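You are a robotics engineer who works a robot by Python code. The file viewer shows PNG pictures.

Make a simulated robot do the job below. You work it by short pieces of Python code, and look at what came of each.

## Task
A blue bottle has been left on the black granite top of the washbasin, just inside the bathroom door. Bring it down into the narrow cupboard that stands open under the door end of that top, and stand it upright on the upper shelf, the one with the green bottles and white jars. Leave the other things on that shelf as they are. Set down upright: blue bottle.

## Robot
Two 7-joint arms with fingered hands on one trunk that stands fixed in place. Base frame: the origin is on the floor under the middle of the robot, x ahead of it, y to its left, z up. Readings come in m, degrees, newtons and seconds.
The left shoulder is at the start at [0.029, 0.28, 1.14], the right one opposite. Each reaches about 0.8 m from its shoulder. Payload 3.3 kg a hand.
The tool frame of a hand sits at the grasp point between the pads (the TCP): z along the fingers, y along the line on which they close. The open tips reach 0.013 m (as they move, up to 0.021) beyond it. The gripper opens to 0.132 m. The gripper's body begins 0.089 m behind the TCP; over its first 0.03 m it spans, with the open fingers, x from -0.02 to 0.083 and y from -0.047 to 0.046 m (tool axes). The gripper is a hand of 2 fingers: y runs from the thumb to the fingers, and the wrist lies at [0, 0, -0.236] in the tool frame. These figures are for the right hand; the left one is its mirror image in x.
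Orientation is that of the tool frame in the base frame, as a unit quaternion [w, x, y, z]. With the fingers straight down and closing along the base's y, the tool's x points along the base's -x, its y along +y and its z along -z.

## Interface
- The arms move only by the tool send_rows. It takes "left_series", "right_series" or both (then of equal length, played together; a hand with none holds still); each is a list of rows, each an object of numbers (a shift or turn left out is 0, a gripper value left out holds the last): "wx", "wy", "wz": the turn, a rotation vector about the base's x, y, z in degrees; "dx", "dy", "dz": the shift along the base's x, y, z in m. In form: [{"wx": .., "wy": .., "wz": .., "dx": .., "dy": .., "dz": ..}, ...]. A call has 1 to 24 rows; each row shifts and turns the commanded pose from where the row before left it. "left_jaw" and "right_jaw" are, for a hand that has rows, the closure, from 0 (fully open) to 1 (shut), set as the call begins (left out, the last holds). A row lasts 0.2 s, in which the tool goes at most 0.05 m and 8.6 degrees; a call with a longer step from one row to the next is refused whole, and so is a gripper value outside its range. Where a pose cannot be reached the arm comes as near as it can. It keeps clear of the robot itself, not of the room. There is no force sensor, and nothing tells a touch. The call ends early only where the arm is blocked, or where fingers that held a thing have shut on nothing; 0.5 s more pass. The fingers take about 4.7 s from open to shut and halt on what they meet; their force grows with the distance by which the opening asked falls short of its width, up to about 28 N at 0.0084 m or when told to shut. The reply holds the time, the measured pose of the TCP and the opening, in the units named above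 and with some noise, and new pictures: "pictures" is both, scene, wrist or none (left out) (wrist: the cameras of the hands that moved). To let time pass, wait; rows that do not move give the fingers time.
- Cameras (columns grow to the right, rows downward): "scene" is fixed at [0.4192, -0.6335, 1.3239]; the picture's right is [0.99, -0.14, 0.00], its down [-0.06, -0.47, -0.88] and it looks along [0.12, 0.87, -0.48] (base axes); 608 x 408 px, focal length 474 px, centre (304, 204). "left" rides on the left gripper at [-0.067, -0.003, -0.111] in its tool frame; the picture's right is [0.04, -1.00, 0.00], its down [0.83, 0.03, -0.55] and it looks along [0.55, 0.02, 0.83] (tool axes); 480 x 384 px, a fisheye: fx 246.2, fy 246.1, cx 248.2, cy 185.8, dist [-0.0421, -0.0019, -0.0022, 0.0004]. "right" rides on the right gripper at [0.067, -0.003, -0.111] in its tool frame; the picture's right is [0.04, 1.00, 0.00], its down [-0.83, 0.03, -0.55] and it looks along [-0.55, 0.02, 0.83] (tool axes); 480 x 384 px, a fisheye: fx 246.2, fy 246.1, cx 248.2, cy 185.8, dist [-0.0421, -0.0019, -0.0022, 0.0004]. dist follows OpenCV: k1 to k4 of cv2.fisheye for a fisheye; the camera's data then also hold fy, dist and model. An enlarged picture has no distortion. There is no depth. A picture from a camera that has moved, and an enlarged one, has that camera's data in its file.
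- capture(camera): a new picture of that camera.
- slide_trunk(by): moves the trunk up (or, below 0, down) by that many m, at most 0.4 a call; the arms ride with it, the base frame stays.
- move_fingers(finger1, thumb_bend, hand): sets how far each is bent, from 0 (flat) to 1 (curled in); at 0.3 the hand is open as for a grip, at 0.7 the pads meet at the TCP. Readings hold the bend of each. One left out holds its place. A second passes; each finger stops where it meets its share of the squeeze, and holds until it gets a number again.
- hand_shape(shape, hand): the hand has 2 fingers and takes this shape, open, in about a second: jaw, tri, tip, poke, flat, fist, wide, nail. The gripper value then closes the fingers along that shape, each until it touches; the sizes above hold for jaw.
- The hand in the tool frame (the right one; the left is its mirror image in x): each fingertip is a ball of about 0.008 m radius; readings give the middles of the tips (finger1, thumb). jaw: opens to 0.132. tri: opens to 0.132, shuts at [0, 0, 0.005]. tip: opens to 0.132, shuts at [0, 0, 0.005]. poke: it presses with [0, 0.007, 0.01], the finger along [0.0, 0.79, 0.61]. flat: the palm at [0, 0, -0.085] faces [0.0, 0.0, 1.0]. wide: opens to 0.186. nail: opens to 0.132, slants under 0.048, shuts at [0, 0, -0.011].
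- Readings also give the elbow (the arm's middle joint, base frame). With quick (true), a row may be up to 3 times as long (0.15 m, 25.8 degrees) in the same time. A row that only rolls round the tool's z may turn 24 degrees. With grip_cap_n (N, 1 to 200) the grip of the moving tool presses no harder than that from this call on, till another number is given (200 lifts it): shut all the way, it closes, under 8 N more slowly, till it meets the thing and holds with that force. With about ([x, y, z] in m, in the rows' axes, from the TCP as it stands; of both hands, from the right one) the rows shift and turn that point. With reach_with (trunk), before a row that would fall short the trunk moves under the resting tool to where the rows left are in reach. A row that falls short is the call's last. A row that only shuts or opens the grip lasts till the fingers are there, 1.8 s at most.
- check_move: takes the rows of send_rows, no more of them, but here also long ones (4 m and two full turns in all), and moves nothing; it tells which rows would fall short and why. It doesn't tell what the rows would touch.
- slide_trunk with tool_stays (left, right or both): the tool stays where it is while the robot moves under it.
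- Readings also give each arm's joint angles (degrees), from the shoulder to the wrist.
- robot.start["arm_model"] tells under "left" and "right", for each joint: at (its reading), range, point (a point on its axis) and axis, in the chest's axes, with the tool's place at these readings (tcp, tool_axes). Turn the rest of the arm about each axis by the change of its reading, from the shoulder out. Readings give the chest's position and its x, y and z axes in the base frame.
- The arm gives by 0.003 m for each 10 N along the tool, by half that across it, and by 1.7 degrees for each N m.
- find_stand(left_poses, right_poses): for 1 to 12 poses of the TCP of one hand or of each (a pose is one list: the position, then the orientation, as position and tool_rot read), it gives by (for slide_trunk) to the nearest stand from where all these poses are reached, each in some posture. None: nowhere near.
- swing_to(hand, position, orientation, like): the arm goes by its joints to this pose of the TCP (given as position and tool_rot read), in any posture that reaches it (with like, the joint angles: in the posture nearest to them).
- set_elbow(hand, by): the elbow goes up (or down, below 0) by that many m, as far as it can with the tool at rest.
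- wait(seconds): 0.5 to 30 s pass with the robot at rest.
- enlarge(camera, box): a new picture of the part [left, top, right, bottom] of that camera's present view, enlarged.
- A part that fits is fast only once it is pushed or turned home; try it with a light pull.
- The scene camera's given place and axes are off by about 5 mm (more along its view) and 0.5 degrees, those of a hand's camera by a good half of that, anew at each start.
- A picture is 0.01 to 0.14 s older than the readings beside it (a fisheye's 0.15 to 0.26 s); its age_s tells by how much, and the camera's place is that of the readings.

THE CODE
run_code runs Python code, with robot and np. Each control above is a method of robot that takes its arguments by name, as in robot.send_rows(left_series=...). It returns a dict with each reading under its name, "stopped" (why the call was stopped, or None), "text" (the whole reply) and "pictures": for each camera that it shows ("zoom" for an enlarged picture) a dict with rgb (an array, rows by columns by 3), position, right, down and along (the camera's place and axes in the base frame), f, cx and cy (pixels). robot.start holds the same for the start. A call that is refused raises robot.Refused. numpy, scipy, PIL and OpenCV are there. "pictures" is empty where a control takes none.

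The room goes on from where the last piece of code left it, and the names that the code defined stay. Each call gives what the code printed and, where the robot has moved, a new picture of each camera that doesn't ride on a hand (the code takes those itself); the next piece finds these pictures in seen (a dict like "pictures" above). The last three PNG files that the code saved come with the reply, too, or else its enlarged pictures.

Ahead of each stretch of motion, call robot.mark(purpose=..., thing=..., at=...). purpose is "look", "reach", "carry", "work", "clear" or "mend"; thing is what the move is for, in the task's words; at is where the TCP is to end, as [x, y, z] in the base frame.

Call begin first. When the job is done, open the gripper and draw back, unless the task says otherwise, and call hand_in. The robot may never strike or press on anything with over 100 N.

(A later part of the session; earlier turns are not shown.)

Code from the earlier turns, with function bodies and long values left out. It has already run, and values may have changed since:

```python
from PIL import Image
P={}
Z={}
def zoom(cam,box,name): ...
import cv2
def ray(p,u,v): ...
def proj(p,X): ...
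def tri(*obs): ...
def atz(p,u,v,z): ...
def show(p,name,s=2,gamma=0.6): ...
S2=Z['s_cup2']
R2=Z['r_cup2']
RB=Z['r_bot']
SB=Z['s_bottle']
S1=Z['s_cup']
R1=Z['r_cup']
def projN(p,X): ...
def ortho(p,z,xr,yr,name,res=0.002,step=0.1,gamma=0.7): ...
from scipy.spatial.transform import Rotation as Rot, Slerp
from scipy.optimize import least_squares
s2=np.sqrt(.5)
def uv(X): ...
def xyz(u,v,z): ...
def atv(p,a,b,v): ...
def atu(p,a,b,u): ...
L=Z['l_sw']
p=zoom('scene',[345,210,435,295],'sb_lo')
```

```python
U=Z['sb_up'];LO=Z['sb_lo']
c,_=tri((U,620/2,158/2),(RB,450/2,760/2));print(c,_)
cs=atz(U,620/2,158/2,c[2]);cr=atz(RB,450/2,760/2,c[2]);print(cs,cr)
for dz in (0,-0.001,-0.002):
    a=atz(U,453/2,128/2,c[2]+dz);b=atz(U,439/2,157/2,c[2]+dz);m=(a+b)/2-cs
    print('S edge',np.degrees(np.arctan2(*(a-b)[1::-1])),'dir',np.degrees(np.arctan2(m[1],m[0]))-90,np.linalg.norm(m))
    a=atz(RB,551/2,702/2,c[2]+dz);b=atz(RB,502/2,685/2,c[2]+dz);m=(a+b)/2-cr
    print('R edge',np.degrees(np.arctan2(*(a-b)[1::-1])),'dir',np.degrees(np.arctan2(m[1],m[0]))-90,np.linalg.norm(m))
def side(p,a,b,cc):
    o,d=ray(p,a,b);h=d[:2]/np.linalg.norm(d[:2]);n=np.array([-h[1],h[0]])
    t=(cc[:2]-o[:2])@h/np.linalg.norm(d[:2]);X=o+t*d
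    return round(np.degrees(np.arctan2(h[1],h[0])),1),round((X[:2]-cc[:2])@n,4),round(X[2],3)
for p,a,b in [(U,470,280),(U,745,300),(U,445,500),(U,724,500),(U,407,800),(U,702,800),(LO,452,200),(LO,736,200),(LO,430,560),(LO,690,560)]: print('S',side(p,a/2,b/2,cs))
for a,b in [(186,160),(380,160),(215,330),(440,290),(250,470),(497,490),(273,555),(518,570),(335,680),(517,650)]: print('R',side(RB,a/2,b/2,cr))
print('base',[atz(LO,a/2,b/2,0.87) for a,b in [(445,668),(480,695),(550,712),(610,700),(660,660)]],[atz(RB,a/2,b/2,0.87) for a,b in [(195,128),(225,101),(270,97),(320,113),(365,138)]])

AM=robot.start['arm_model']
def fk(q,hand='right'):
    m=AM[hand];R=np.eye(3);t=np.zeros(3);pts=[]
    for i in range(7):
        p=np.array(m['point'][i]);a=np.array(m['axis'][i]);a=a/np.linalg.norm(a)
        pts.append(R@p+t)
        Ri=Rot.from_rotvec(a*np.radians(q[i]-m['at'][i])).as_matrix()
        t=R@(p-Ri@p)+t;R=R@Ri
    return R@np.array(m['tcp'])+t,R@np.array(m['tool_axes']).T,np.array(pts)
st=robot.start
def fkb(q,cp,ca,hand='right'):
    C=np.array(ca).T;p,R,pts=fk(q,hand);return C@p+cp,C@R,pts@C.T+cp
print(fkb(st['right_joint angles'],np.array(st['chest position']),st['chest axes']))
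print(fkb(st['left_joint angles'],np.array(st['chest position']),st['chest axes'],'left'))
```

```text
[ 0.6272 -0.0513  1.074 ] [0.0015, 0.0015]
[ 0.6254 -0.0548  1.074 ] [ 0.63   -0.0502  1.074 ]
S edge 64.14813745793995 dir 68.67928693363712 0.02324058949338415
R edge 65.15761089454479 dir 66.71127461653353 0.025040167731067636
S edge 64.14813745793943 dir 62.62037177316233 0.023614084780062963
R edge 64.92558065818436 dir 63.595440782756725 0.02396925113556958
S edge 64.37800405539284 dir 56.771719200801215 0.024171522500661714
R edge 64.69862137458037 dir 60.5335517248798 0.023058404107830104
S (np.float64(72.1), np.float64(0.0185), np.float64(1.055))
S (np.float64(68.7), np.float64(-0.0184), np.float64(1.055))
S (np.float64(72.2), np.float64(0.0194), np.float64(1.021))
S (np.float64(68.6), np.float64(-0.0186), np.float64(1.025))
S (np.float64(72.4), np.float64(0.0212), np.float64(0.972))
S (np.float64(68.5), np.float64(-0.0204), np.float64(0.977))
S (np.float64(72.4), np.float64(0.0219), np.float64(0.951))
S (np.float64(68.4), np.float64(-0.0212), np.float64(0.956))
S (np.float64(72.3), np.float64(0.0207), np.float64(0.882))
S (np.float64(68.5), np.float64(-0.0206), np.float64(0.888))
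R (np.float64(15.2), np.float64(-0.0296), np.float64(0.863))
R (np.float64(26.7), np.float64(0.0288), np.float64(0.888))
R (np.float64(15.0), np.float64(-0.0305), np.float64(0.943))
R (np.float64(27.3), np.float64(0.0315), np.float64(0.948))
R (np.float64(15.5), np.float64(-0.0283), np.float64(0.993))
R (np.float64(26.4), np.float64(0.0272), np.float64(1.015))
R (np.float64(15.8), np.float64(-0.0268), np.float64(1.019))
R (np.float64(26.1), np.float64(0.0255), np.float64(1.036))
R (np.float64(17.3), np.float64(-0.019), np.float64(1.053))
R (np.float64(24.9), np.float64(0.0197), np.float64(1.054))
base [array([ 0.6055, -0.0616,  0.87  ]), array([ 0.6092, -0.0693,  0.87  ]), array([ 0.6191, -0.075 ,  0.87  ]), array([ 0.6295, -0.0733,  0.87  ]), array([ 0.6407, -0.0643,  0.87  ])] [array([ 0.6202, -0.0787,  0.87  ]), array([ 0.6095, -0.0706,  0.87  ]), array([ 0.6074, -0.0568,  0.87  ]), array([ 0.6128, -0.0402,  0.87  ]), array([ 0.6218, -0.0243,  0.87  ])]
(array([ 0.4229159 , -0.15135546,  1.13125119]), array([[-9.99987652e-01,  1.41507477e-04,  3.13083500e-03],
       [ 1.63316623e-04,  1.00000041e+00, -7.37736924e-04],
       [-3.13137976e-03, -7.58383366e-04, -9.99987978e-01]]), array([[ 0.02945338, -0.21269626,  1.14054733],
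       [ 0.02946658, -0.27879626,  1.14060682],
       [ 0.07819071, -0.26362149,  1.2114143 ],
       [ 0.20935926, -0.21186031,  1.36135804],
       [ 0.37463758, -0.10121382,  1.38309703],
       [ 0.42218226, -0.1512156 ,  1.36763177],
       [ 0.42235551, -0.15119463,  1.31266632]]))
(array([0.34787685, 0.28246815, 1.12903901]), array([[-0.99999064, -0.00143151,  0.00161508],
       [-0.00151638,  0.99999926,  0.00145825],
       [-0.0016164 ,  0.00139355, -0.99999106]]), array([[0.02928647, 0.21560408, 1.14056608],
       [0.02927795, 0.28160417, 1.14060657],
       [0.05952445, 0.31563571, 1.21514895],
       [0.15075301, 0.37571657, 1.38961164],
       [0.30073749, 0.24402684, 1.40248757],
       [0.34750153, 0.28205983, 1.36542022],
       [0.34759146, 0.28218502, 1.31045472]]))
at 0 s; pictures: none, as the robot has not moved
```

```python
def Rtool(psi,phi,up=True):
    psi,phi=np.radians([psi,phi])
    z=np.array([np.cos(psi)*np.cos(phi),np.sin(psi)*np.cos(phi),-np.sin(phi)])
    y=np.array([np.sin(psi),-np.cos(psi),0])*(1 if up else -1)
    return np.stack([np.cross(y,z),y,z],1)
def quat(R):
    q=Rot.from_matrix(R).as_quat();return [float(q[3]),*map(float,q[:3])]
def Rq(q): return Rot.from_quat([*q[1:],q[0]]).as_matrix()
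def row(d,w): return dict(dx=float(d[0]),dy=float(d[1]),dz=float(d[2]),wx=float(w[0]),wy=float(w[1]),wz=float(w[2]))
lo,hi=np.array(AM['right']['range']).T
def ik(p,R,q0,cp,ca,w=1e-4,hand='right'):
    def f(q):
        pp,RR,_=fkb(q,cp,ca,hand)
        return np.r_[pp-p,0.3*Rot.from_matrix(RR@R.T).as_rotvec(),w*np.radians(q-q0)]
    s=least_squares(f,np.clip(q0,lo+.1,hi-.1),bounds=(lo,hi),max_nfev=60)
    return s.x,np.linalg.norm(s.fun[:6])
cp0=np.array(st['chest position']);ca0=st['chest axes']
rng=np.random.default_rng(0)
def allik(p,R,cp,ca,n=25):
    out=[]
    for i in range(n):
        q,e=ik(p,R,rng.uniform(lo,hi),cp,ca)
        if e<1e-3: out.append((fkb(q,cp,ca)[2][3].round(3),q.round()))
    out.sort(key=lambda a:a[0][2])
    for e,q in out: print('  ',e,uv(e)[:2],q)
G=np.array([0.627,-0.052,0.99])
print('grasp up');allik(G,Rtool(64.5,20),cp0,ca0)
PL=xyz(0.455,-0.36,0.623)
print('place');allik(PL,Rtool(50,20),cp0+[0,0,-0.25],ca0)
for phi in (10,20,30):
    r=robot.find_stand(right_poses=[[*map(float,PL),*quat(Rtool(50,phi))]]);print(phi,r['text'])
    r=robot.find_stand(right_poses=[[*map(float,PL),*quat(Rtool(50,phi))],[*map(float,G),*quat(Rtool(64.5,phi))]]);print(phi,r['text'])
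```

```text
grasp up
   [ 0.303 -0.254  1.039] [ 0.0346 -0.3939] [ 68.  -9.  46.  36. -73. -64.  79.]
   [ 0.304 -0.359  1.077] [-0.0389 -0.4688] [ 76.  21. -55.  53. -49.  16. 140.]
   [ 0.302 -0.372  1.092] [-0.0495 -0.4766] [ 80.  24. -70.  58. -37.  22. 151.]
   [ 0.302 -0.382  1.117] [-0.0566 -0.4837] [ 88.  26. -91.  62. -19.  26. 167.]
   [ 0.308 -0.19   1.123] [ 0.0834 -0.3521] [ 88. -23.  77.  43.  66. -79. -60.]
   [ 0.308 -0.19   1.123] [ 0.0834 -0.3521] [ 88. -23.  77.  43.  66. -79. -60.]
   [ 0.305 -0.376  1.151] [-0.0502 -0.4815] [  97.   24. -119.   63.    7.   28. -172.]
   [ 0.305 -0.376  1.151] [-0.0502 -0.4815] [  97.   24. -119.   63.    7.   28. -172.]
   [ 0.305 -0.376  1.151] [-0.0502 -0.4815] [  97.   24. -119.   63.    7.   28. -172.]
   [ 0.318 -0.232  1.152] [ 0.0608 -0.3889] [ 96. -14. 108.  34.  75. -53. -81.]
   [ 0.307 -0.367  1.162] [-0.0424 -0.4766] [ 101.   22. -129.   62.   18.   27. -164.]
   [ 0.321 -0.269  1.164] [ 0.0368 -0.4172] [ 102.   -5.  147.   36.   73.  -19. -101.]
place
   [ 0.204 -0.219  0.664] [-0.0106 -0.2991] [ 35. -11. -14.  72. -36. -33.  98.]
   [ 0.191 -0.183  0.666] [ 0.0057 -0.2645] [ 32. -19.  -1.  71. -39. -40.  85.]
   [ 0.22  -0.252  0.67 ] [-0.0226 -0.3338] [ 38.  -3. -28.  72. -32. -27. 112.]
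   [ 0.245 -0.29   0.693] [-0.0318 -0.3783] [ 46.   6. -48.  74. -24. -21. 129.]
   [ 0.254 -0.3    0.704] [-0.0325 -0.3917] [ 50.   9. -54.  74. -21. -19. 135.]
   [ 0.256 -0.303  0.707] [-0.0332 -0.3953] [ 50.   9. -56.  74. -20. -19. 136.]
   [ 0.26  -0.307  0.713] [-0.0332 -0.4009] [ 52.  10. -60.  74. -19. -18. 139.]
   [ 0.261 -0.307  0.714] [-0.0325 -0.4016] [ 52.  10. -60.  74. -19. -18. 139.]
   [ 0.283 -0.322  0.752] [-0.0276 -0.4278] [ 63.  14. -80.  75.  -9. -15. 155.]
   [ 0.304 -0.321  0.798] [-0.012  -0.4419] [  75.   14. -102.   75.    2.  -14.  172.]
   [ 0.317 -0.303  0.841] [ 0.0099 -0.4384] [  86.    9. -123.   75.   13.  -16. -172.]
   [ 0.321 -0.262  0.885] [ 0.0417 -0.4122] [  96.   -0. -147.   73.   25.  -21. -151.]
10 by: -0.3
10 by: -0.3
20 by: -0.3
20 by: -0.3
30 by: -0.3
30 by: -0.2
at 0 s; pictures: scene
```

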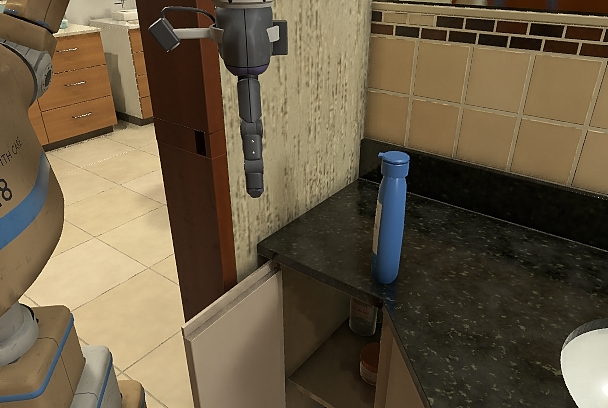

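```python
import time
def stand(poses):
    r=robot.find_stand(right_poses=[[*map(float,p),*quat(R)] for p,R in poses]);return r.get('by')
t0=time.time()
Rh=Rtool(0,0)
for by,extra in [(0,[]),(-0.3,[(PL,Rtool(50,20))])]:
    print(by,[(round(x,2),stand(extra+[([x,-0.28,1.14+by],Rh)])) for x in np.arange(0.74,0.98,0.03)],time.time()-t0)
PR=P['right']
print('bath door foot',[uv(atz(PR,a/2,b/2,0.01)) for a,b in [(343,3),(290,60),(246,118)]])
print('jamb R',[uv(atz(R2,a/2,b/2,0.0)) for a,b in [(465,78)]],[uv(atz(R1,a,b,0.0)) for a,b in [(147,208)]])
def vline(o1,o2):
    (a,d),(b,e)=ray(*o1),ray(*o2);t=np.linalg.solve(np.c_[d[:2],-e[:2]],(b-a)[:2]);X=a+t[0]*d;return X.round(3),uv(X)
PS=P['scene']
print('jamb outer',vline((PS,305/2,230/2),(R1,479,104)),'inner',vline((PS,420/2,300/2),(R1,388,282)),'trim',vline((PS,452/2,300/2),(R1,402,330)))
print('belly',[ (o+d*(0-o[1])/d[1]).round(3) for o,d in [ray(PS,64,200),ray(PS,40,145)]])
Rg=Rtool(64.5,20);G=np.array([0.627,-0.052,0.985]);PG=G-0.09*Rg[:,2]
qg,e=ik(PG,Rg,np.array([62,22,-45,70,-45,16,130.]),cp0,ca0);print(qg.round(),e)
q0=np.array(st['right_joint angles'])
for s in np.linspace(0,1,11):
    p,R,pts=fkb(q0+(qg-q0)*s,cp0,ca0);print(round(s,1),p.round(3),'cam',(p+R@[0.1,0,-0.12]).round(3),'el',pts[3].round(3),'tips',(p+R@[0,.083,0]).round(3),(p+R@[0,-.083,0]).round(3))
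```

```text
0 [(np.float64(0.74), 0.0), (np.float64(0.77), 0.0), (np.float64(0.8), 0.0), (np.float64(0.83), None), (np.float64(0.86), None), (np.float64(0.89), None), (np.float64(0.92), None), (np.float64(0.95), None)] 1.0889050960540771
-0.3 [(np.float64(0.74), -0.3), (np.float64(0.77), -0.4), (np.float64(0.8), -0.4), (np.float64(0.83), -0.4), (np.float64(0.86), -0.4), (np.float64(0.89), None), (np.float64(0.92), None), (np.float64(0.95), None)] 2.3949601650238037
bath door foot [array([-0.3044, -0.4597,  0.01  ]), array([-0.3038, -0.6594,  0.01  ]), array([-0.2984, -0.8574,  0.01  ])]
jamb R [array([ 0.4384, -0.1024,  0.    ])] [array([ 0.2758, -0.0982,  0.    ])]
jamb outer (array([0.289, 0.068, 1.107]), array([ 0.2523, -0.1566,  1.1068])) inner (array([0.37 , 0.031, 1.062]), array([ 0.2834, -0.2398,  1.0618])) trim (array([0.393, 0.045, 1.055]), array([ 0.3094, -0.2458,  1.0549]))
belly [array([0.162, 0.   , 1.009]), array([0.151, 0.   , 1.093])]
[ 69.  32. -38.  68. -63.  12. 139.] 1.4383208462675143e-06
0.0 [ 0.423 -0.151  1.131] cam [ 0.323 -0.151  1.251] el [ 0.209 -0.212  1.361] tips [ 0.423 -0.068  1.131] [ 0.423 -0.234  1.131]
0.1 [ 0.423 -0.123  1.086] cam [ 0.334 -0.131  1.214] el [ 0.238 -0.229  1.34 ] tips [ 0.426 -0.041  1.093] [ 0.42  -0.206  1.08 ]
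0.2 [ 0.421 -0.093  1.052] cam [ 0.341 -0.109  1.185] el [ 0.263 -0.247  1.314] tips [ 0.429 -0.012  1.066] [ 0.412 -0.174  1.037]
0.3 [ 0.419 -0.062  1.028] cam [ 0.347 -0.086  1.165] el [ 0.283 -0.265  1.286] tips [0.436 0.016 1.051] [ 0.402 -0.14   1.005]
0.4 [ 0.421 -0.034  1.015] cam [ 0.357 -0.067  1.154] el [ 0.299 -0.285  1.254] tips [0.45  0.038 1.046] [ 0.393 -0.106  0.985]
0.5 [ 0.431 -0.013  1.012] cam [ 0.372 -0.053  1.152] el [ 0.309 -0.306  1.221] tips [0.473 0.049 1.048] [ 0.389 -0.075  0.977]
0.6 [ 0.45  -0.003  1.016] cam [ 0.397 -0.049  1.155] el [ 0.314 -0.327  1.187] tips [0.506 0.045 1.053] [ 0.393 -0.051  0.978]
0.7 [ 0.478 -0.007  1.021] cam [ 0.431 -0.059  1.161] el [ 0.313 -0.35   1.153] tips [0.547 0.023 1.056] [ 0.409 -0.037  0.987]
0.8 [ 0.514 -0.028  1.025] cam [ 0.473 -0.087  1.164] el [ 0.306 -0.372  1.119] tips [ 0.592 -0.02   1.052] [ 0.436 -0.037  0.998]
0.9 [ 0.553 -0.069  1.024] cam [ 0.517 -0.133  1.161] el [ 0.293 -0.395  1.088] tips [ 0.634 -0.083  1.039] [ 0.473 -0.055  1.009]
1.0 [ 0.591 -0.128  1.016] cam [ 0.557 -0.199  1.151] el [ 0.274 -0.417  1.06 ] tips [ 0.666 -0.164  1.016] [ 0.516 -0.093  1.016]
at 0 s; pictures: scene
```

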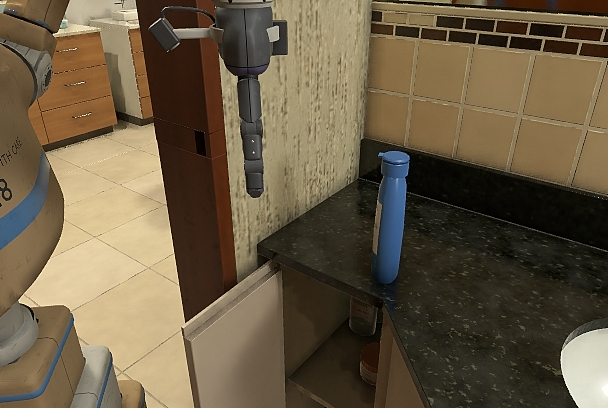

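```python
def path_rows(poses):
    rows=[]
    for (p0,R0),(p1,R1_) in zip(poses[:-1],poses[1:]):
        rows.append(row(p1-p0,np.degrees(Rot.from_matrix(R1_@R0.T).as_rotvec())))
    return rows
def ease(n,k=2):
    w=np.ones(n)
    for i in range(min(k,n//2)): w[i]=w[-1-i]=(i+1)/(k+1)
    return np.r_[0,np.cumsum(w)/w.sum()].clip(0,1)
def bez(pts,s):
    pts=[np.asarray(p,float) for p in pts]
    while len(pts)>1: pts=[a*(1-s)+b*s for a,b in zip(pts[:-1],pts[1:])]
    return pts[0]
def curve(pts,Ra,Rb,n,k=2):
    sl=Slerp([0,1],Rot.from_matrix([Ra,Rb]))
    return [(bez(pts,s),sl(s).as_matrix()) for s in ease(n,k)]
p0=np.array(st['right_position']);R0=Rq(st['right_tool_rot'])
PG=G-0.085*Rg[:,2]
poses=curve([p0,[0.50,-0.19,1.09],PG-0.05*Rg[:,2],PG],R0,Rg,18)
q=q0.copy()
for p,R in poses:
    q,e=ik(p,R,q,cp0,ca0,w=1e-3);el=fkb(q,cp0,ca0)[2][3]
    print(p.round(3),q.round(),round(e,4),el.round(3),'tip-bottle',round(min(np.linalg.norm((p+R@[0,sg*.075,.005]-G)[:2]) for sg in (1,-1)),3))
rowsR=path_rows(poses)
pl0=np.array(st['left_position']);RL0=Rq(st['left_tool_rot'])
rowsL=path_rows(curve([pl0,pl0+[-0.06,0.02,0]],RL0,RL0,6))+[row([0,0,0],[0,0,0])]*12
r=robot.check_move(right_series=rowsR+[row(G-PG,[0,0,0])],left_series=rowsL+[row([0,0,0],[0,0,0])]);print(r['text'])
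```

```text
[ 0.426 -0.152  1.129] [ 147.  -11. -146.   57.  -80.   78.   44.] 0.0 [ 0.212 -0.21   1.359] tip-bottle 0.202
[ 0.431 -0.154  1.126] [ 147.   -9. -147.   58.  -75.   80.   49.] 0.0 [ 0.214 -0.217  1.359] tip-bottle 0.195
[ 0.44  -0.158  1.121] [ 146.   -6. -147.   60.  -67.   80.   60.] 0.0025 [ 0.219 -0.235  1.359] tip-bottle 0.182
[ 0.454 -0.164  1.113] [ 143.   -2. -147.   58.  -63.   80.   67.] 0.0056 [ 0.232 -0.252  1.35 ] tip-bottle 0.162
[ 0.467 -0.167  1.105] [ 140.    1. -147.   56.  -58.   82.   75.] 0.0068 [ 0.244 -0.269  1.339] tip-bottle 0.143
[ 0.481 -0.17   1.097] [ 136.    4. -147.   53.  -52.   83.   84.] 0.0056 [ 0.256 -0.284  1.325] tip-bottle 0.125
[ 0.493 -0.171  1.088] [ 132.    6. -147.   49.  -45.   85.   95.] 0.0018 [ 0.268 -0.296  1.309] tip-bottle 0.11
[ 0.506 -0.171  1.08 ] [ 128.    8. -145.   43.  -45.   87.   99.] 0.0 [ 0.28  -0.303  1.29 ] tip-bottle 0.098
[ 0.518 -0.17   1.072] [ 124.   10. -141.   40.  -47.   86.  102.] 0.0 [ 0.289 -0.312  1.272] tip-bottle 0.089
[ 0.53  -0.168  1.063] [ 120.   12. -136.   36.  -49.   85.  105.] 0.0 [ 0.295 -0.319  1.256] tip-bottle 0.084
[ 0.54  -0.165  1.055] [ 116.   14. -130.   34.  -52.   82.  107.] 0.0 [ 0.3   -0.327  1.24 ] tip-bottle 0.084
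[ 0.551 -0.162  1.048] [ 113.   15. -122.   32.  -57.   77.  108.] 0.0 [ 0.304 -0.333  1.225] tip-bottle 0.086
[ 0.56  -0.157  1.04 ] [ 108.   17. -111.   29.  -64.   71.  107.] 0.0 [ 0.308 -0.337  1.21 ] tip-bottle 0.09
[ 0.568 -0.152  1.034] [ 104.   15. -101.   20.  -74.   65.  102.] 0.0 [ 0.313 -0.326  1.194] tip-bottle 0.095
[ 0.576 -0.146  1.028] [101.  10. -95.   6. -81.  64.  96.] 0.0 [ 0.318 -0.3    1.182] tip-bottle 0.1
[ 0.583 -0.139  1.022] [ 98.  10. -76.   2. -84.  48.  95.] 0.0044 [ 0.319 -0.303  1.178] tip-bottle 0.103
[ 0.588 -0.132  1.018] [ 94.  13. -44.   2. -84.  20.  94.] 0.0138 [ 0.317 -0.327  1.168] tip-bottle 0.106
[ 0.591 -0.127  1.015] [ 89.  15. -16.   2. -83.  -4.  90.] 0.0219 [ 0.314 -0.345  1.151] tip-bottle 0.106
[ 0.593 -0.124  1.014] [ 88.  14. -15.   2. -82.  -4.  92.] 0.0268 [ 0.315 -0.344  1.148] tip-bottle 0.106
right hand would fall short: row 2, 3, 4, 5, 6 (row 2: joint 3 at its end (1 is at the shoulder); short by 0.005 m and 2.0 degrees; another posture of the arm reaches the last pose; with reach_with the robot looks for a place from which the rows are in reach)
left fingertips at the last pose, as now bent (base frame): [[0.29, 0.375, 1.123], [0.29, 0.226, 1.123]]
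right fingertips at the last pose, as now bent (base frame): [[0.694, -0.081, 0.983], [0.561, -0.017, 0.983]]
at 0 s; pictures: scene
```

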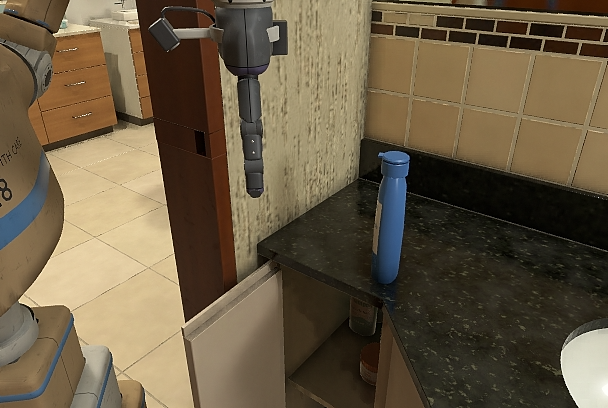

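```python
def rodr(a,t):
    K=np.array([[0,-a[2],a[1]],[a[2],0,-a[0]],[-a[1],a[0],0]]);return np.eye(3)+np.sin(t)*K+(1-np.cos(t))*K@K
_M={h:dict(p=np.array(AM[h]['point']),a=np.array(AM[h]['axis'])/np.linalg.norm(AM[h]['axis'],axis=1)[:,None],at=np.array(AM[h]['at']),tcp=np.array(AM[h]['tcp']),ax=np.array(AM[h]['tool_axes']).T) for h in AM}
def fk(q,hand='right'):
    m=_M[hand];R=np.eye(3);t=np.zeros(3);pts=np.zeros((7,3));th=np.radians(np.asarray(q)-m['at'])
    for i in range(7):
        p=m['p'][i];pts[i]=R@p+t;Ri=rodr(m['a'][i],th[i]);t=R@(p-Ri@p)+t;R=R@Ri
    return R@m['tcp']+t,R@m['ax'],pts
off0=p0-fkb(q0,cp0,ca0)[0]
qg,e=ik(PG,Rg,np.array([70,30,-55,70,-45,20,145.]),cp0,ca0);print(qg.round(),e)
N=20;SS=np.linspace(0,1,N+1)
def qpath(c):
    c=c.reshape(3,7);return np.array([bez([q0,c[0],c[1],c[2],qg],s) for s in SS])
def cost(c):
    Q=qpath(c);F=[fkb(q,cp0,ca0) for q in Q];Pp=np.array([f[0] for f in F]);res=[]
    res+=list(np.radians(np.diff(Q,axis=0)).ravel()*0.10);res+=list(np.diff(Pp,axis=0).ravel()*1.0)
    res+=list(np.diff(np.array([f[1] for f in F]),axis=0).ravel()*0.06)
    res+=list(np.diff(Pp,2,axis=0).ravel()*3.0)
    d=Pp[-1]-Pp[-2];res+=list(3*(d-(d@Rg[:,2])*Rg[:,2]))
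    for (p,R,pts),q,s in zip(F,Q,SS):
        for sg in (1,-1): res.append(3*max(0,0.095-np.linalg.norm((p+R@[0,sg*.075,.005]-G)[:2])))
        mg=min(2+40*s,12);res+=list(0.02*np.maximum(0,np.maximum(lo+mg-q,q-hi+mg)))
    return np.array(res)
sol=least_squares(cost,np.array([q0+(qg-q0)*s for s in (.25,.5,.75)]).ravel(),max_nfev=40)
cc=sol.x.reshape(3,7)
poses=[]
for s in ease(21,2):
    q=bez([q0,*cc,qg],s);p,R,pts=fkb(q,cp0,ca0);R=Rot.from_matrix(R).as_matrix();p=p+off0*(1-s);poses.append((p,R))
    print(p.round(3),q.round(),'el',pts[3].round(3),'tipv',[uv(p+R@[0,sg*.083,0])[1] for sg in (1,-1)],'cam',uv(p+R@[0.1,0,-0.12]))
poses[0]=(p0,R0);poses[-1]=(PG,Rg)
rowsR=path_rows(poses);print([round(np.linalg.norm([r['wx'],r['wy'],r['wz']]),1) for r in rowsR])
zr=row([0,0,0],[0,0,0])
rowsL=path_rows(curve([pl0,pl0+[-0.06,0.02,0]],RL0,RL0,8));rowsL+=[zr]*(len(rowsR)-8)
r=robot.check_move(right_series=rowsR+[row(G-PG,[0,0,0])],left_series=rowsL+[zr]);print(r['text'])
r=robot.check_move(right_series=rowsR+[row(G-PG,[0,0,0]),row([0,0,0],Rg[:,2]*60)]);print(r['text'])
```

```text
[ 75.  36. -55.  71. -50.  19. 148.] 7.849037507628417e-09
[ 0.426 -0.152  1.129] [ 148.  -10. -144.   58.  -82.   77.   44.] el [ 0.209 -0.212  1.361] tipv [np.float64(-0.3503), np.float64(-0.4677)] cam [ 0.123  -0.3379  1.2486]
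[ 0.429 -0.153  1.126] [ 147.   -8. -143.   58.  -81.   76.   46.] el [ 0.213 -0.22   1.361] tipv [np.float64(-0.3543), np.float64(-0.4689)] cam [ 0.1245 -0.342   1.2468]
[ 0.436 -0.154  1.122] [ 145.   -5. -140.   58.  -79.   75.   50.] el [ 0.221 -0.237  1.358] tipv [np.float64(-0.3626), np.float64(-0.4707)] cam [ 0.1276 -0.3499  1.2434]
[ 0.445 -0.155  1.115] [ 143.    0. -136.   59.  -77.   72.   57.] el [ 0.231 -0.262  1.352] tipv [np.float64(-0.3763), np.float64(-0.4722)] cam [ 0.1325 -0.3612  1.2383]
[ 0.453 -0.157  1.108] [ 140.    5. -132.   59.  -75.   70.   63.] el [ 0.24  -0.286  1.344] tipv [np.float64(-0.3911), np.float64(-0.4724)] cam [ 0.1377 -0.3723  1.2334]
[ 0.462 -0.159  1.101] [ 137.   10. -128.   59.  -73.   67.   70.] el [ 0.248 -0.308  1.333] tipv [np.float64(-0.4068), np.float64(-0.4713)] cam [ 0.1434 -0.3832  1.2287]
[ 0.471 -0.16   1.095] [ 134.   15. -124.   60.  -72.   65.   76.] el [ 0.255 -0.33   1.32 ] tipv [np.float64(-0.4232), np.float64(-0.4693)] cam [ 0.1495 -0.3941  1.2242]
[ 0.48  -0.162  1.088] [ 131.   19. -119.   60.  -70.   62.   82.] el [ 0.261 -0.349  1.306] tipv [np.float64(-0.4401), np.float64(-0.4667)] cam [ 0.156  -0.4051  1.2198]
[ 0.488 -0.163  1.082] [ 127.   23. -115.   60.  -69.   59.   88.] el [ 0.265 -0.367  1.29 ] tipv [np.float64(-0.4572), np.float64(-0.4636)] cam [ 0.1629 -0.4163  1.2154]
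[ 0.497 -0.163  1.075] [ 124.   26. -110.   61.  -68.   56.   93.] el [ 0.269 -0.382  1.273] tipv [np.float64(-0.4741), np.float64(-0.4604)] cam [ 0.1702 -0.4277  1.211 ]
[ 0.506 -0.164  1.069] [ 120.   29. -105.   61.  -67.   53.   99.] el [ 0.271 -0.396  1.256] tipv [np.float64(-0.4905), np.float64(-0.4573)] cam [ 0.1777 -0.4391  1.2064]
[ 0.516 -0.163  1.062] [ 115.   32. -100.   62.  -66.   50.  104.] el [ 0.273 -0.407  1.239] tipv [np.float64(-0.5063), np.float64(-0.4542)] cam [ 0.1856 -0.4506  1.2018]
[ 0.525 -0.162  1.056] [111.  34. -95.  62. -64.  47. 109.] el [ 0.275 -0.416  1.221] tipv [np.float64(-0.5211), np.float64(-0.4513)] cam [ 0.1937 -0.4619  1.1969]
[ 0.535 -0.161  1.05 ] [107.  35. -89.  63. -63.  44. 114.] el [ 0.276 -0.424  1.203] tipv [np.float64(-0.5348), np.float64(-0.4486)] cam [ 0.202  -0.473   1.1918]
[ 0.544 -0.158  1.044] [102.  37. -84.  63. -62.  40. 119.] el [ 0.276 -0.429  1.186] tipv [np.float64(-0.5471), np.float64(-0.4459)] cam [ 0.2105 -0.4836  1.1865]
[ 0.554 -0.154  1.038] [ 97.  37. -79.  64. -60.  37. 124.] el [ 0.276 -0.433  1.168] tipv [np.float64(-0.558), np.float64(-0.4433)] cam [ 0.2191 -0.4938  1.1809]
[ 0.563 -0.15   1.033] [ 93.  38. -73.  65. -58.  33. 129.] el [ 0.276 -0.436  1.15 ] tipv [np.float64(-0.5672), np.float64(-0.4406)] cam [ 0.2276 -0.5034  1.1751]
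[ 0.572 -0.144  1.028] [ 88.  38. -68.  66. -57.  30. 134.] el [ 0.276 -0.437  1.132] tipv [np.float64(-0.5747), np.float64(-0.4379)] cam [ 0.2359 -0.5123  1.169 ]
[ 0.58  -0.138  1.023] [ 83.  38. -63.  68. -55.  26. 138.] el [ 0.275 -0.436  1.115] tipv [np.float64(-0.5802), np.float64(-0.435)] cam [ 0.2437 -0.5203  1.1626]
[ 0.587 -0.131  1.018] [ 79.  37. -59.  69. -52.  22. 143.] el [ 0.273 -0.435  1.097] tipv [np.float64(-0.5838), np.float64(-0.4319)] cam [ 0.2509 -0.5273  1.1559]
[ 0.591 -0.127  1.015] [ 76.  37. -56.  70. -51.  20. 146.] el [ 0.272 -0.433  1.086] tipv [np.float64(-0.5849), np.float64(-0.4297)] cam [ 0.2552 -0.5313  1.1514]
[ 0.593 -0.124  1.014] [ 75.  36. -55.  71. -50.  19. 148.] el [ 0.271 -0.432  1.08 ] tipv [np.float64(-0.585), np.float64(-0.4285)] cam [ 0.2572 -0.533   1.1491]
[np.float64(2.1), np.float64(4.5), np.float64(7.0), np.float64(7.2), np.float64(7.3), np.float64(7.4), np.float64(7.4), np.float64(7.3), np.float64(7.2), np.float64(7.1), np.float64(6.9), np.float64(6.8), np.float64(6.7), np.float64(6.5), np.float64(6.5), np.float64(6.4), np.float64(6.4), np.float64(6.3), np.float64(6.3), np.float64(4.2), np.float64(2.1)]
every row is in reach
left fingertips at the last pose, as now bent (base frame): [[0.29, 0.374, 1.123], [0.29, 0.225, 1.123]]
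right fingertips at the last pose, as now bent (base frame): [[0.694, -0.081, 0.983], [0.56, -0.017, 0.983]]
every row is in reach
right fingertips at the last pose, as now bent (base frame): [[0.651, -0.084, 0.923], [0.603, -0.013, 1.044]]
at 0 s; pictures: scene
```

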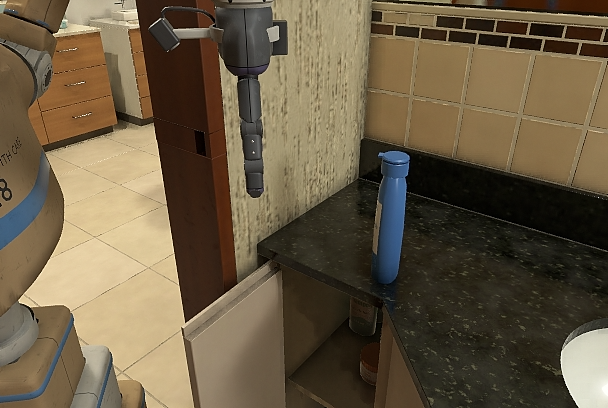

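```python
robot.mark(purpose='reach',thing='blue bottle',at=[float(a) for a in G])
r=robot.send_rows(right_series=rowsR,left_series=rowsL,right_jaw=0.3,pictures='both');print(r['text']);last=r
A=r['pictures'];print(A.keys())
show(A['right'],'a_r',gamma=0.7);show(A['left'],'a_l',gamma=0.8)
```

```text
t: 5.1
left_position: [0.2911, 0.2995, 1.1273]
left_tool_rot: [-0.001, -0.001, 1.0, 0.0]
left_finger_gap: 0.1321
left_shape: jaw
left_bend: [0.3, 0.3]
left_fingertips: [[0.0, 0.074, 0.0057], [0.0001, -0.0755, 0.0046]]
left_joint angles: [170.5, 32.2, -131.1, 111.4, -82.6, 59.8, -121.4]
left_elbow: [0.1004, 0.4204, 1.3893]
right_position: [0.5919, -0.1261, 1.012]
right_tool_rot: [-0.306, 0.693, 0.438, 0.483]
right_finger_gap: 0.0922
right_shape: jaw
right_bend: [0.42, 0.42]
right_fingertips: [[-0.0005, 0.0552, 0.0047], [-0.0006, -0.054, 0.0046]]
right_joint angles: [76.9, 38.6, -61.1, 73.8, -44.8, 20.7, 152.0]
right_elbow: [0.2685, -0.4393, 1.0857]
left joints allow a turn about the tool's z of: [50.0, -290.0]
right joints allow a turn about the tool's z of: [50.0, -360.0]
trunk travel left (down, up): [-0.422, 0.339]
chest position: [0.0119, -0.0001, 1.1413]
chest axes: [[0.9989, 0.0, -0.0464], [0.0, 1.0, 0.0002], [0.0464, -0.0002, 0.9989]]
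dict_keys(['scene', 'right', 'left'])
at 5 s; pictures: scene, a_r.png, a_l.png
```

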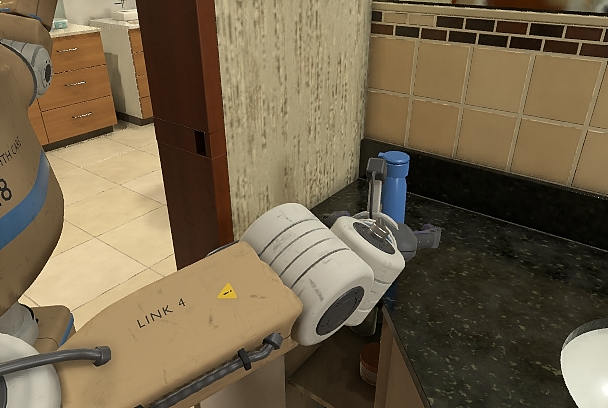

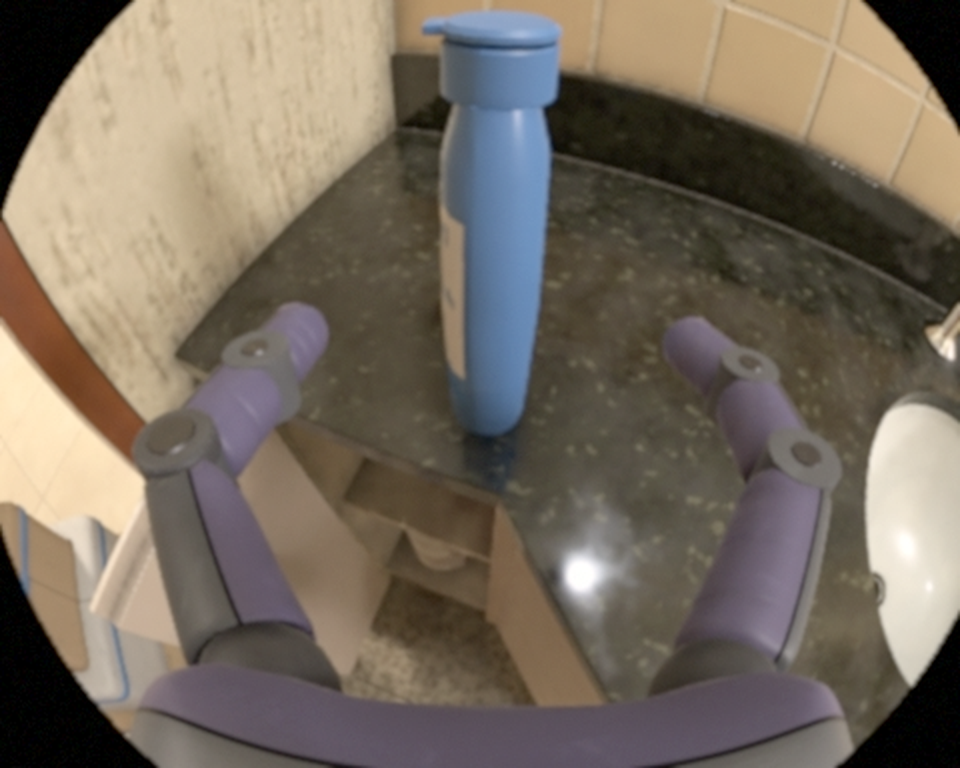

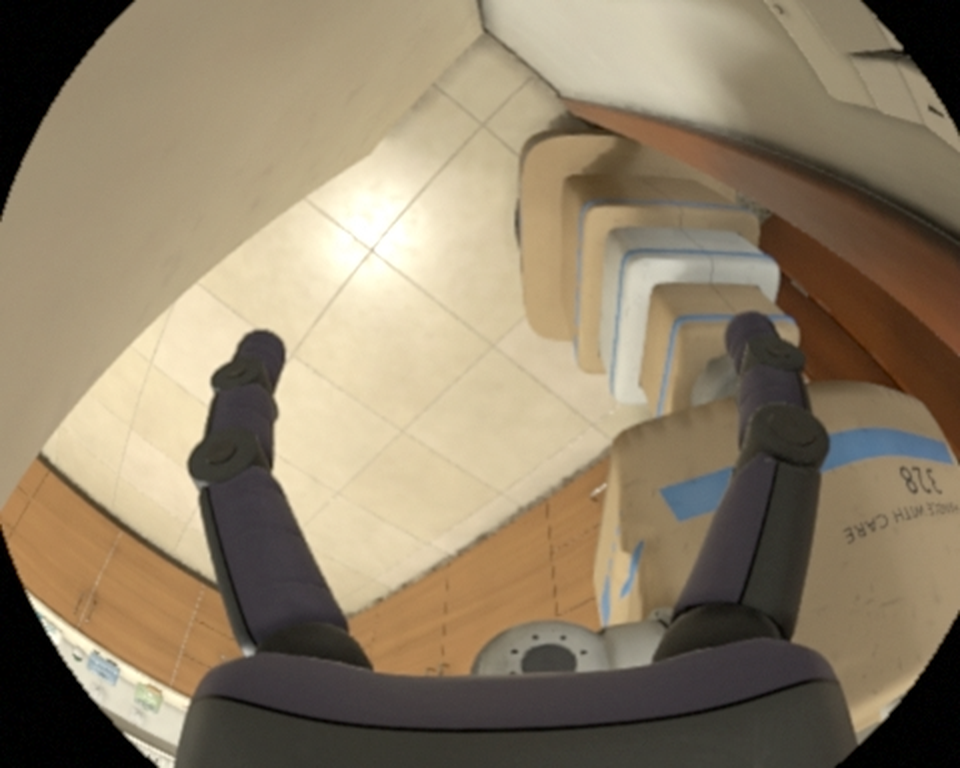

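```python
A2=robot.capture(camera='right')['pictures']['right']
p=zoom('right',[190,0,310,120],'b_up'); show(p,'b_up',gamma=0.8)
p=zoom('right',[140,190,280,330],'b_cup'); show(p,'b_cup',gamma=0.7)
print(proj(A2,[0.627,-0.052,1.074])*2,proj(A2,[0.627,-0.052,0.87])*2)
```

```text
b_up (480, 480, 3) {'position': array([ 0.5552, -0.1969,  1.1128]), 'right': array([ 0.9099, -0.4132,  0.0368]), 'down': array([-0.3135, -0.7428, -0.5916]), 'along': array([ 0.2718,  0.5268, -0.8054]), 'f': 646.6, 'cx': 233.0, 'cy': 657.5, 'age_s': 0.165}
b_cup (480, 480, 3) {'position': array([ 0.5552, -0.1969,  1.1128]), 'right': array([ 0.9099, -0.4132,  0.0368]), 'down': array([-0.3135, -0.7428, -0.5916]), 'along': array([ 0.2718,  0.5268, -0.8054]), 'f': 657.9, 'cx': 374.5, 'cy': -11.4, 'age_s': 0.165}
[509.09156315  34.20147605] [490.52986047 394.38222757]
at 5 s; pictures: b_up.png, b_cup.png
```

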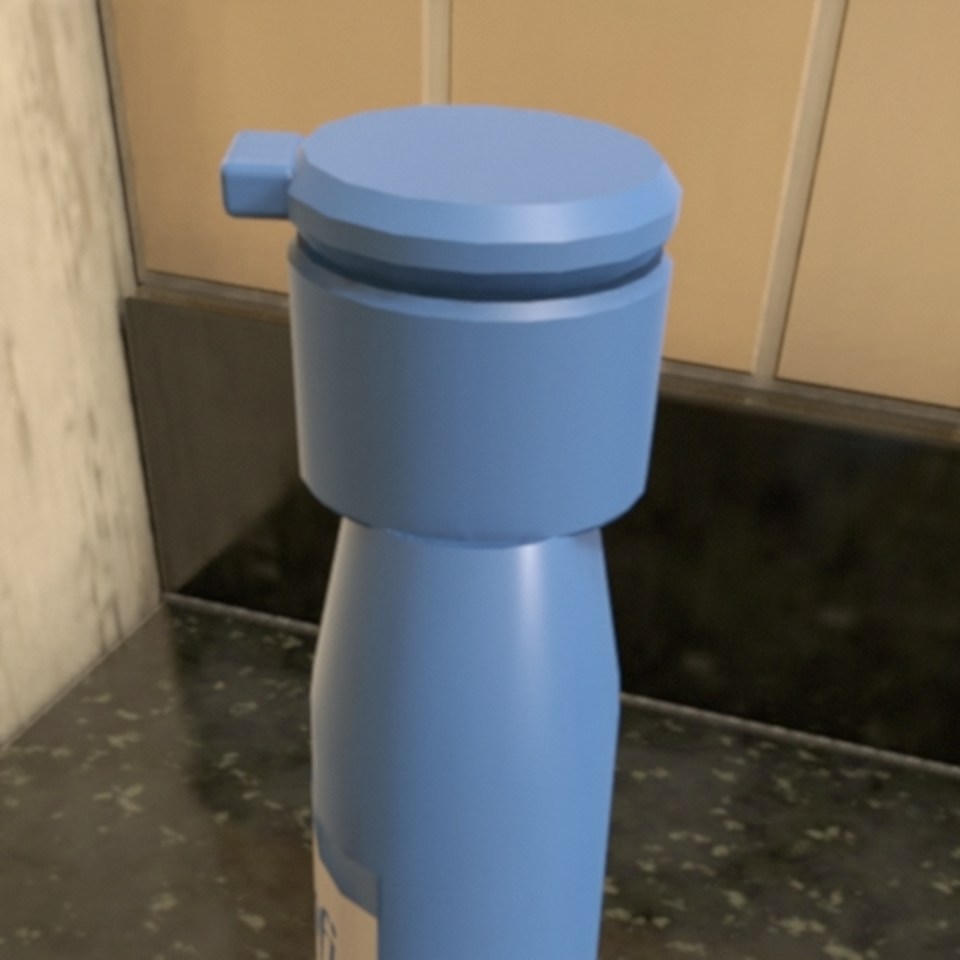

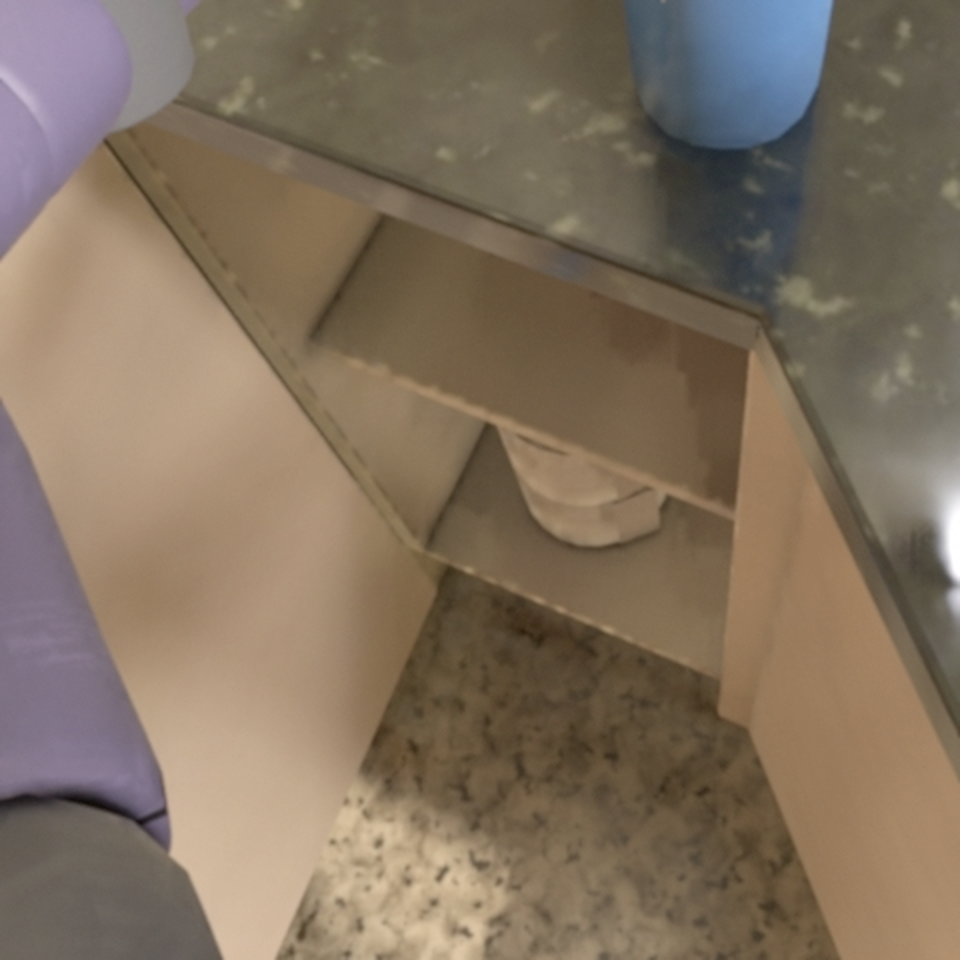

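```python
BU=Z['b_up'];BC=Z['b_cup']
print('cap',tri((BU,484/2,152/2),(RB,450/2,760/2)),tri((BU,484/2,152/2),(RB,450/2,760/2),(U,620/2,158/2)))
print('kink',tri((BC,761/2,318/2),(R2,85/2,880/2)))
print('speck',tri((BC,566/2,226/2),(R2,372/2,683/2)),tri((BC,238/2,96/2),(R2,577/2,578/2)),tri((BC,805/2,295/2),(R2,80/2,905/2)))
print('label',tri((BU,378/2,916/2),(RB,303/2,436/2)))
X,e=tri((BC,310/2,338/2),(S2,371/2,681/2));print('shelf corner',X,uv(X),e)
for z in (0.49,0.5,0.51,0.52):
    print(z,[uv(atz(BC,a/2,b/2,z)) for a,b in [(310,338),(733,510)]],[uv(atz(R2,a/2,b/2,z)) for a,b in [(422,324),(113,590)]],uv(atz(S2,371/2,681/2,z)))
c=tri((BU,484/2,152/2),(RB,450/2,760/2))[0]
a=atz(BU,240/2,132/2,c[2]-.001);b=atz(BU,223/2,163/2,c[2]-.001);print(np.degrees(np.arctan2(*(a-b)[1::-1])))
print('base near end',atz(BC,730/2,149/2,0.87))
print('cmd-meas',PG-np.array(last['right_position']),np.degrees(Rot.from_matrix(Rg@Rq(last['right_tool_rot']).T).as_rotvec()))
```

```text
cap (array([ 0.6233, -0.053 ,  1.0791]), [0.0008, 0.0008]) (array([ 0.6249, -0.0528,  1.0768]), [0.0029, 0.0007, 0.0035])
kink (array([ 0.6059, -0.1124,  0.8707]), [0.001, 0.001])
speck (array([0.5989, 0.0173, 0.6999]), [0.0147, 0.0147]) (array([0.5171, 0.0586, 0.7767]), [0.0145, 0.0145]) (array([ 0.6147, -0.1132,  0.8739]), [0.0005, 0.0005])
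label (array([ 0.6034, -0.0732,  1.0137]), [0.0004, 0.0004])
shelf corner [0.4824 0.0914 0.4987] [ 0.4057 -0.2765  0.4987] [0.0011, 0.0011]
0.49 [array([ 0.4076, -0.2717,  0.49  ]), array([ 0.407 , -0.4909,  0.49  ])] [array([ 0.4066, -0.2831,  0.49  ]), array([ 0.4101, -0.5055,  0.49  ])] [ 0.4117 -0.2729  0.49  ]
0.5 [array([ 0.4052, -0.2759,  0.5   ]), array([ 0.4045, -0.4915,  0.5   ])] [array([ 0.4031, -0.2842,  0.5   ]), array([ 0.4064, -0.5036,  0.5   ])] [ 0.405  -0.2785  0.5   ]
0.51 [array([ 0.4027, -0.2801,  0.51  ]), array([ 0.4021, -0.4921,  0.51  ])] [array([ 0.3996, -0.2853,  0.51  ]), array([ 0.4029, -0.5016,  0.51  ])] [ 0.3982 -0.2842  0.51  ]
0.52 [array([ 0.4002, -0.2843,  0.52  ]), array([ 0.3997, -0.4929,  0.52  ])] [array([ 0.3961, -0.2864,  0.52  ]), array([ 0.3994, -0.4998,  0.52  ])] [ 0.3915 -0.2898  0.52  ]
63.203918706026506
base near end [ 0.6151 -0.0771  0.87  ]
cmd-meas [0.00071341 0.00200702 0.00207171] [ 0.16732225 -0.14359366 -0.12903586]
at 5 s; pictures: none, as the robot has not moved
```

```python
G=np.array([0.625,-0.052,0.985])
pm=np.array(last['right_position'])
robot.mark(purpose='reach',thing='blue bottle',at=[float(a) for a in G])
r=robot.send_rows(right_series=path_rows(curve([pm,G],Rg,Rg,5,1)),right_jaw=0.45);print(r['right_position'],r['right_finger_gap'],r['stopped'])
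assert r['stopped'] is None and np.linalg.norm(np.array(r['right_position'])-G)<0.005
r=robot.send_rows(right_series=[zr],right_jaw=1.0,pictures='both');print(r['text']);last=r
B=r['pictures'];show(B['right'],'b_r',gamma=0.7)
```

```text
[0.6236, -0.0528, 0.9863] 0.0725 None
t: 9.5
left_position: [0.2899, 0.2996, 1.1271]
left_tool_rot: [-0.001, -0.001, 1.0, -0.001]
left_finger_gap: 0.1321
left_shape: jaw
left_bend: [0.3, 0.3]
left_fingertips: [[0.0, 0.074, 0.0057], [0.0001, -0.0755, 0.0046]]
left_joint angles: [170.5, 32.2, -130.8, 111.6, -82.5, 59.8, -121.0]
left_elbow: [0.0984, 0.4165, 1.3898]
right_position: [0.6236, -0.0523, 0.9866]
right_tool_rot: [-0.306, 0.693, 0.439, 0.483]
right_finger_gap: 0.0296
right_shape: jaw
right_bend: [0.61, 0.62]
right_fingertips: [[0.0, 0.0235, 0.005], [0.0003, -0.021, 0.0041]]
right_joint angles: [77.9, 24.3, -64.4, 59.8, -41.4, 18.4, 148.1]
right_elbow: [0.299, -0.3791, 1.0844]
right joints allow a turn about the tool's z of: [100.0, -360.0]
trunk travel left (down, up): [-0.422, 0.339]
chest position: [0.0135, 0.001, 1.1407]
chest axes: [[0.9989, 0.0, -0.0467], [0.0, 1.0, -0.0004], [0.0467, 0.0004, 0.9989]]
at 10 s; pictures: scene, b_r.png
```

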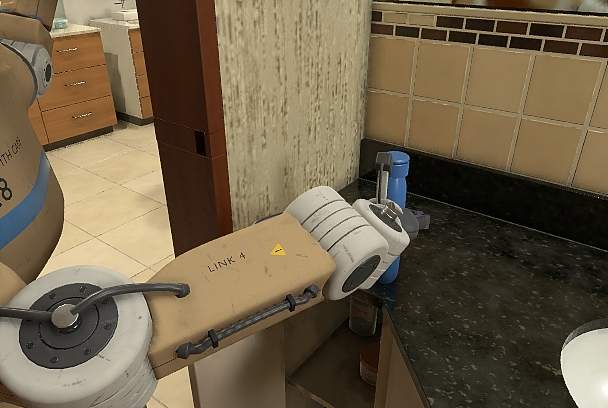

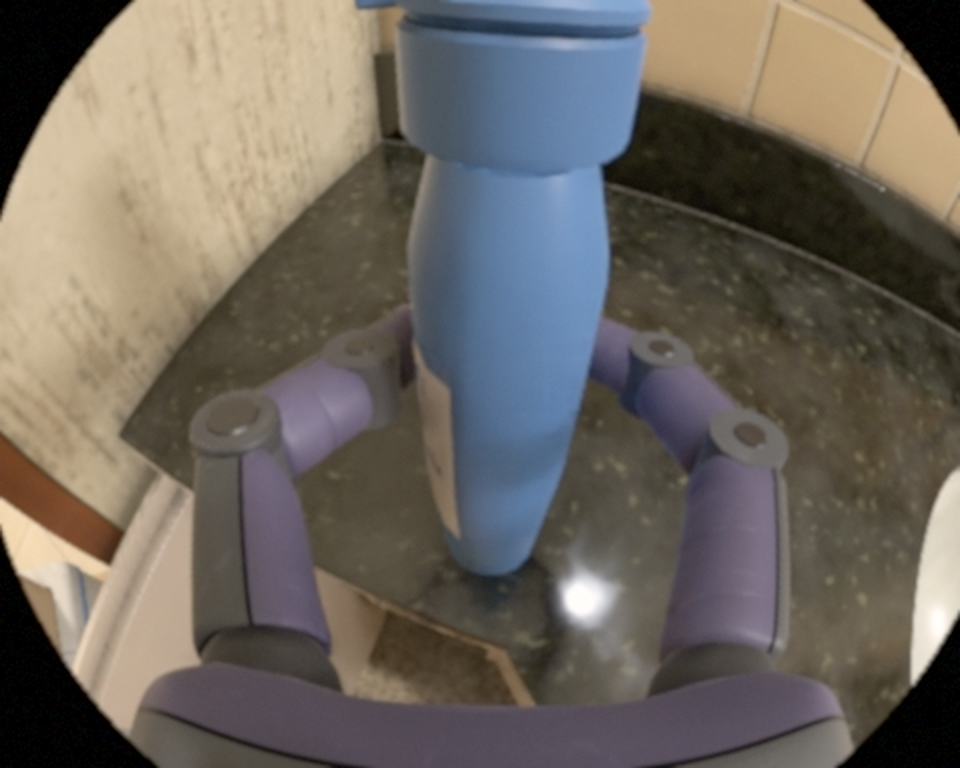

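```python
p=zoom('right',[160,110,350,300],'c_grip'); show(p,'c_grip',gamma=0.8)
p=zoom('scene',[350,140,440,220],'c_up'); show(p,'c_up',gamma=0.8)
p=zoom('scene',[345,210,435,295],'c_lo'); show(p,'c_lo',gamma=0.7)
Rm=Rq(last['right_tool_rot']);pm=np.array(last['right_position'])
for t in last['right_fingertips']: print(proj(Z['c_grip'],pm+Rm@t)*2)
r=robot.capture(camera='right');print(r['text'])
```

```text
c_grip (480, 480, 3) {'position': array([ 0.5862, -0.1245,  1.0896]), 'right': array([ 0.9094, -0.4141,  0.038 ]), 'down': array([-0.3134, -0.7425, -0.5921]), 'along': array([ 0.2733,  0.5265, -0.805 ]), 'f': 532.5, 'cx': 220.3, 'cy': 185.5, 'age_s': 0.162}
c_up (408, 608, 3) {'position': array([ 0.4192, -0.6335,  1.3239]), 'right': array([ 0.9908, -0.135 ,  0.    ]), 'down': array([-0.0643, -0.4716, -0.8795]), 'along': array([ 0.1188,  0.8714, -0.4759]), 'f': 2414.9, 'cx': -160.1, 'cy': 326.4, 'age_s': 0.122}
c_lo (408, 608, 3) {'position': array([ 0.4192, -0.6335,  1.3239]), 'right': array([ 0.9908, -0.135 ,  0.    ]), 'down': array([-0.0643, -0.4716, -0.8795]), 'along': array([ 0.1188,  0.8714, -0.4759]), 'f': 2272.9, 'cx': -108.8, 'cy': -28.8, 'age_s': 0.122}
[626.24459487 321.6101036 ]
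[275.45251651 310.86967735]
taken
at 10 s; pictures: c_grip.png, c_up.png, c_lo.png
```

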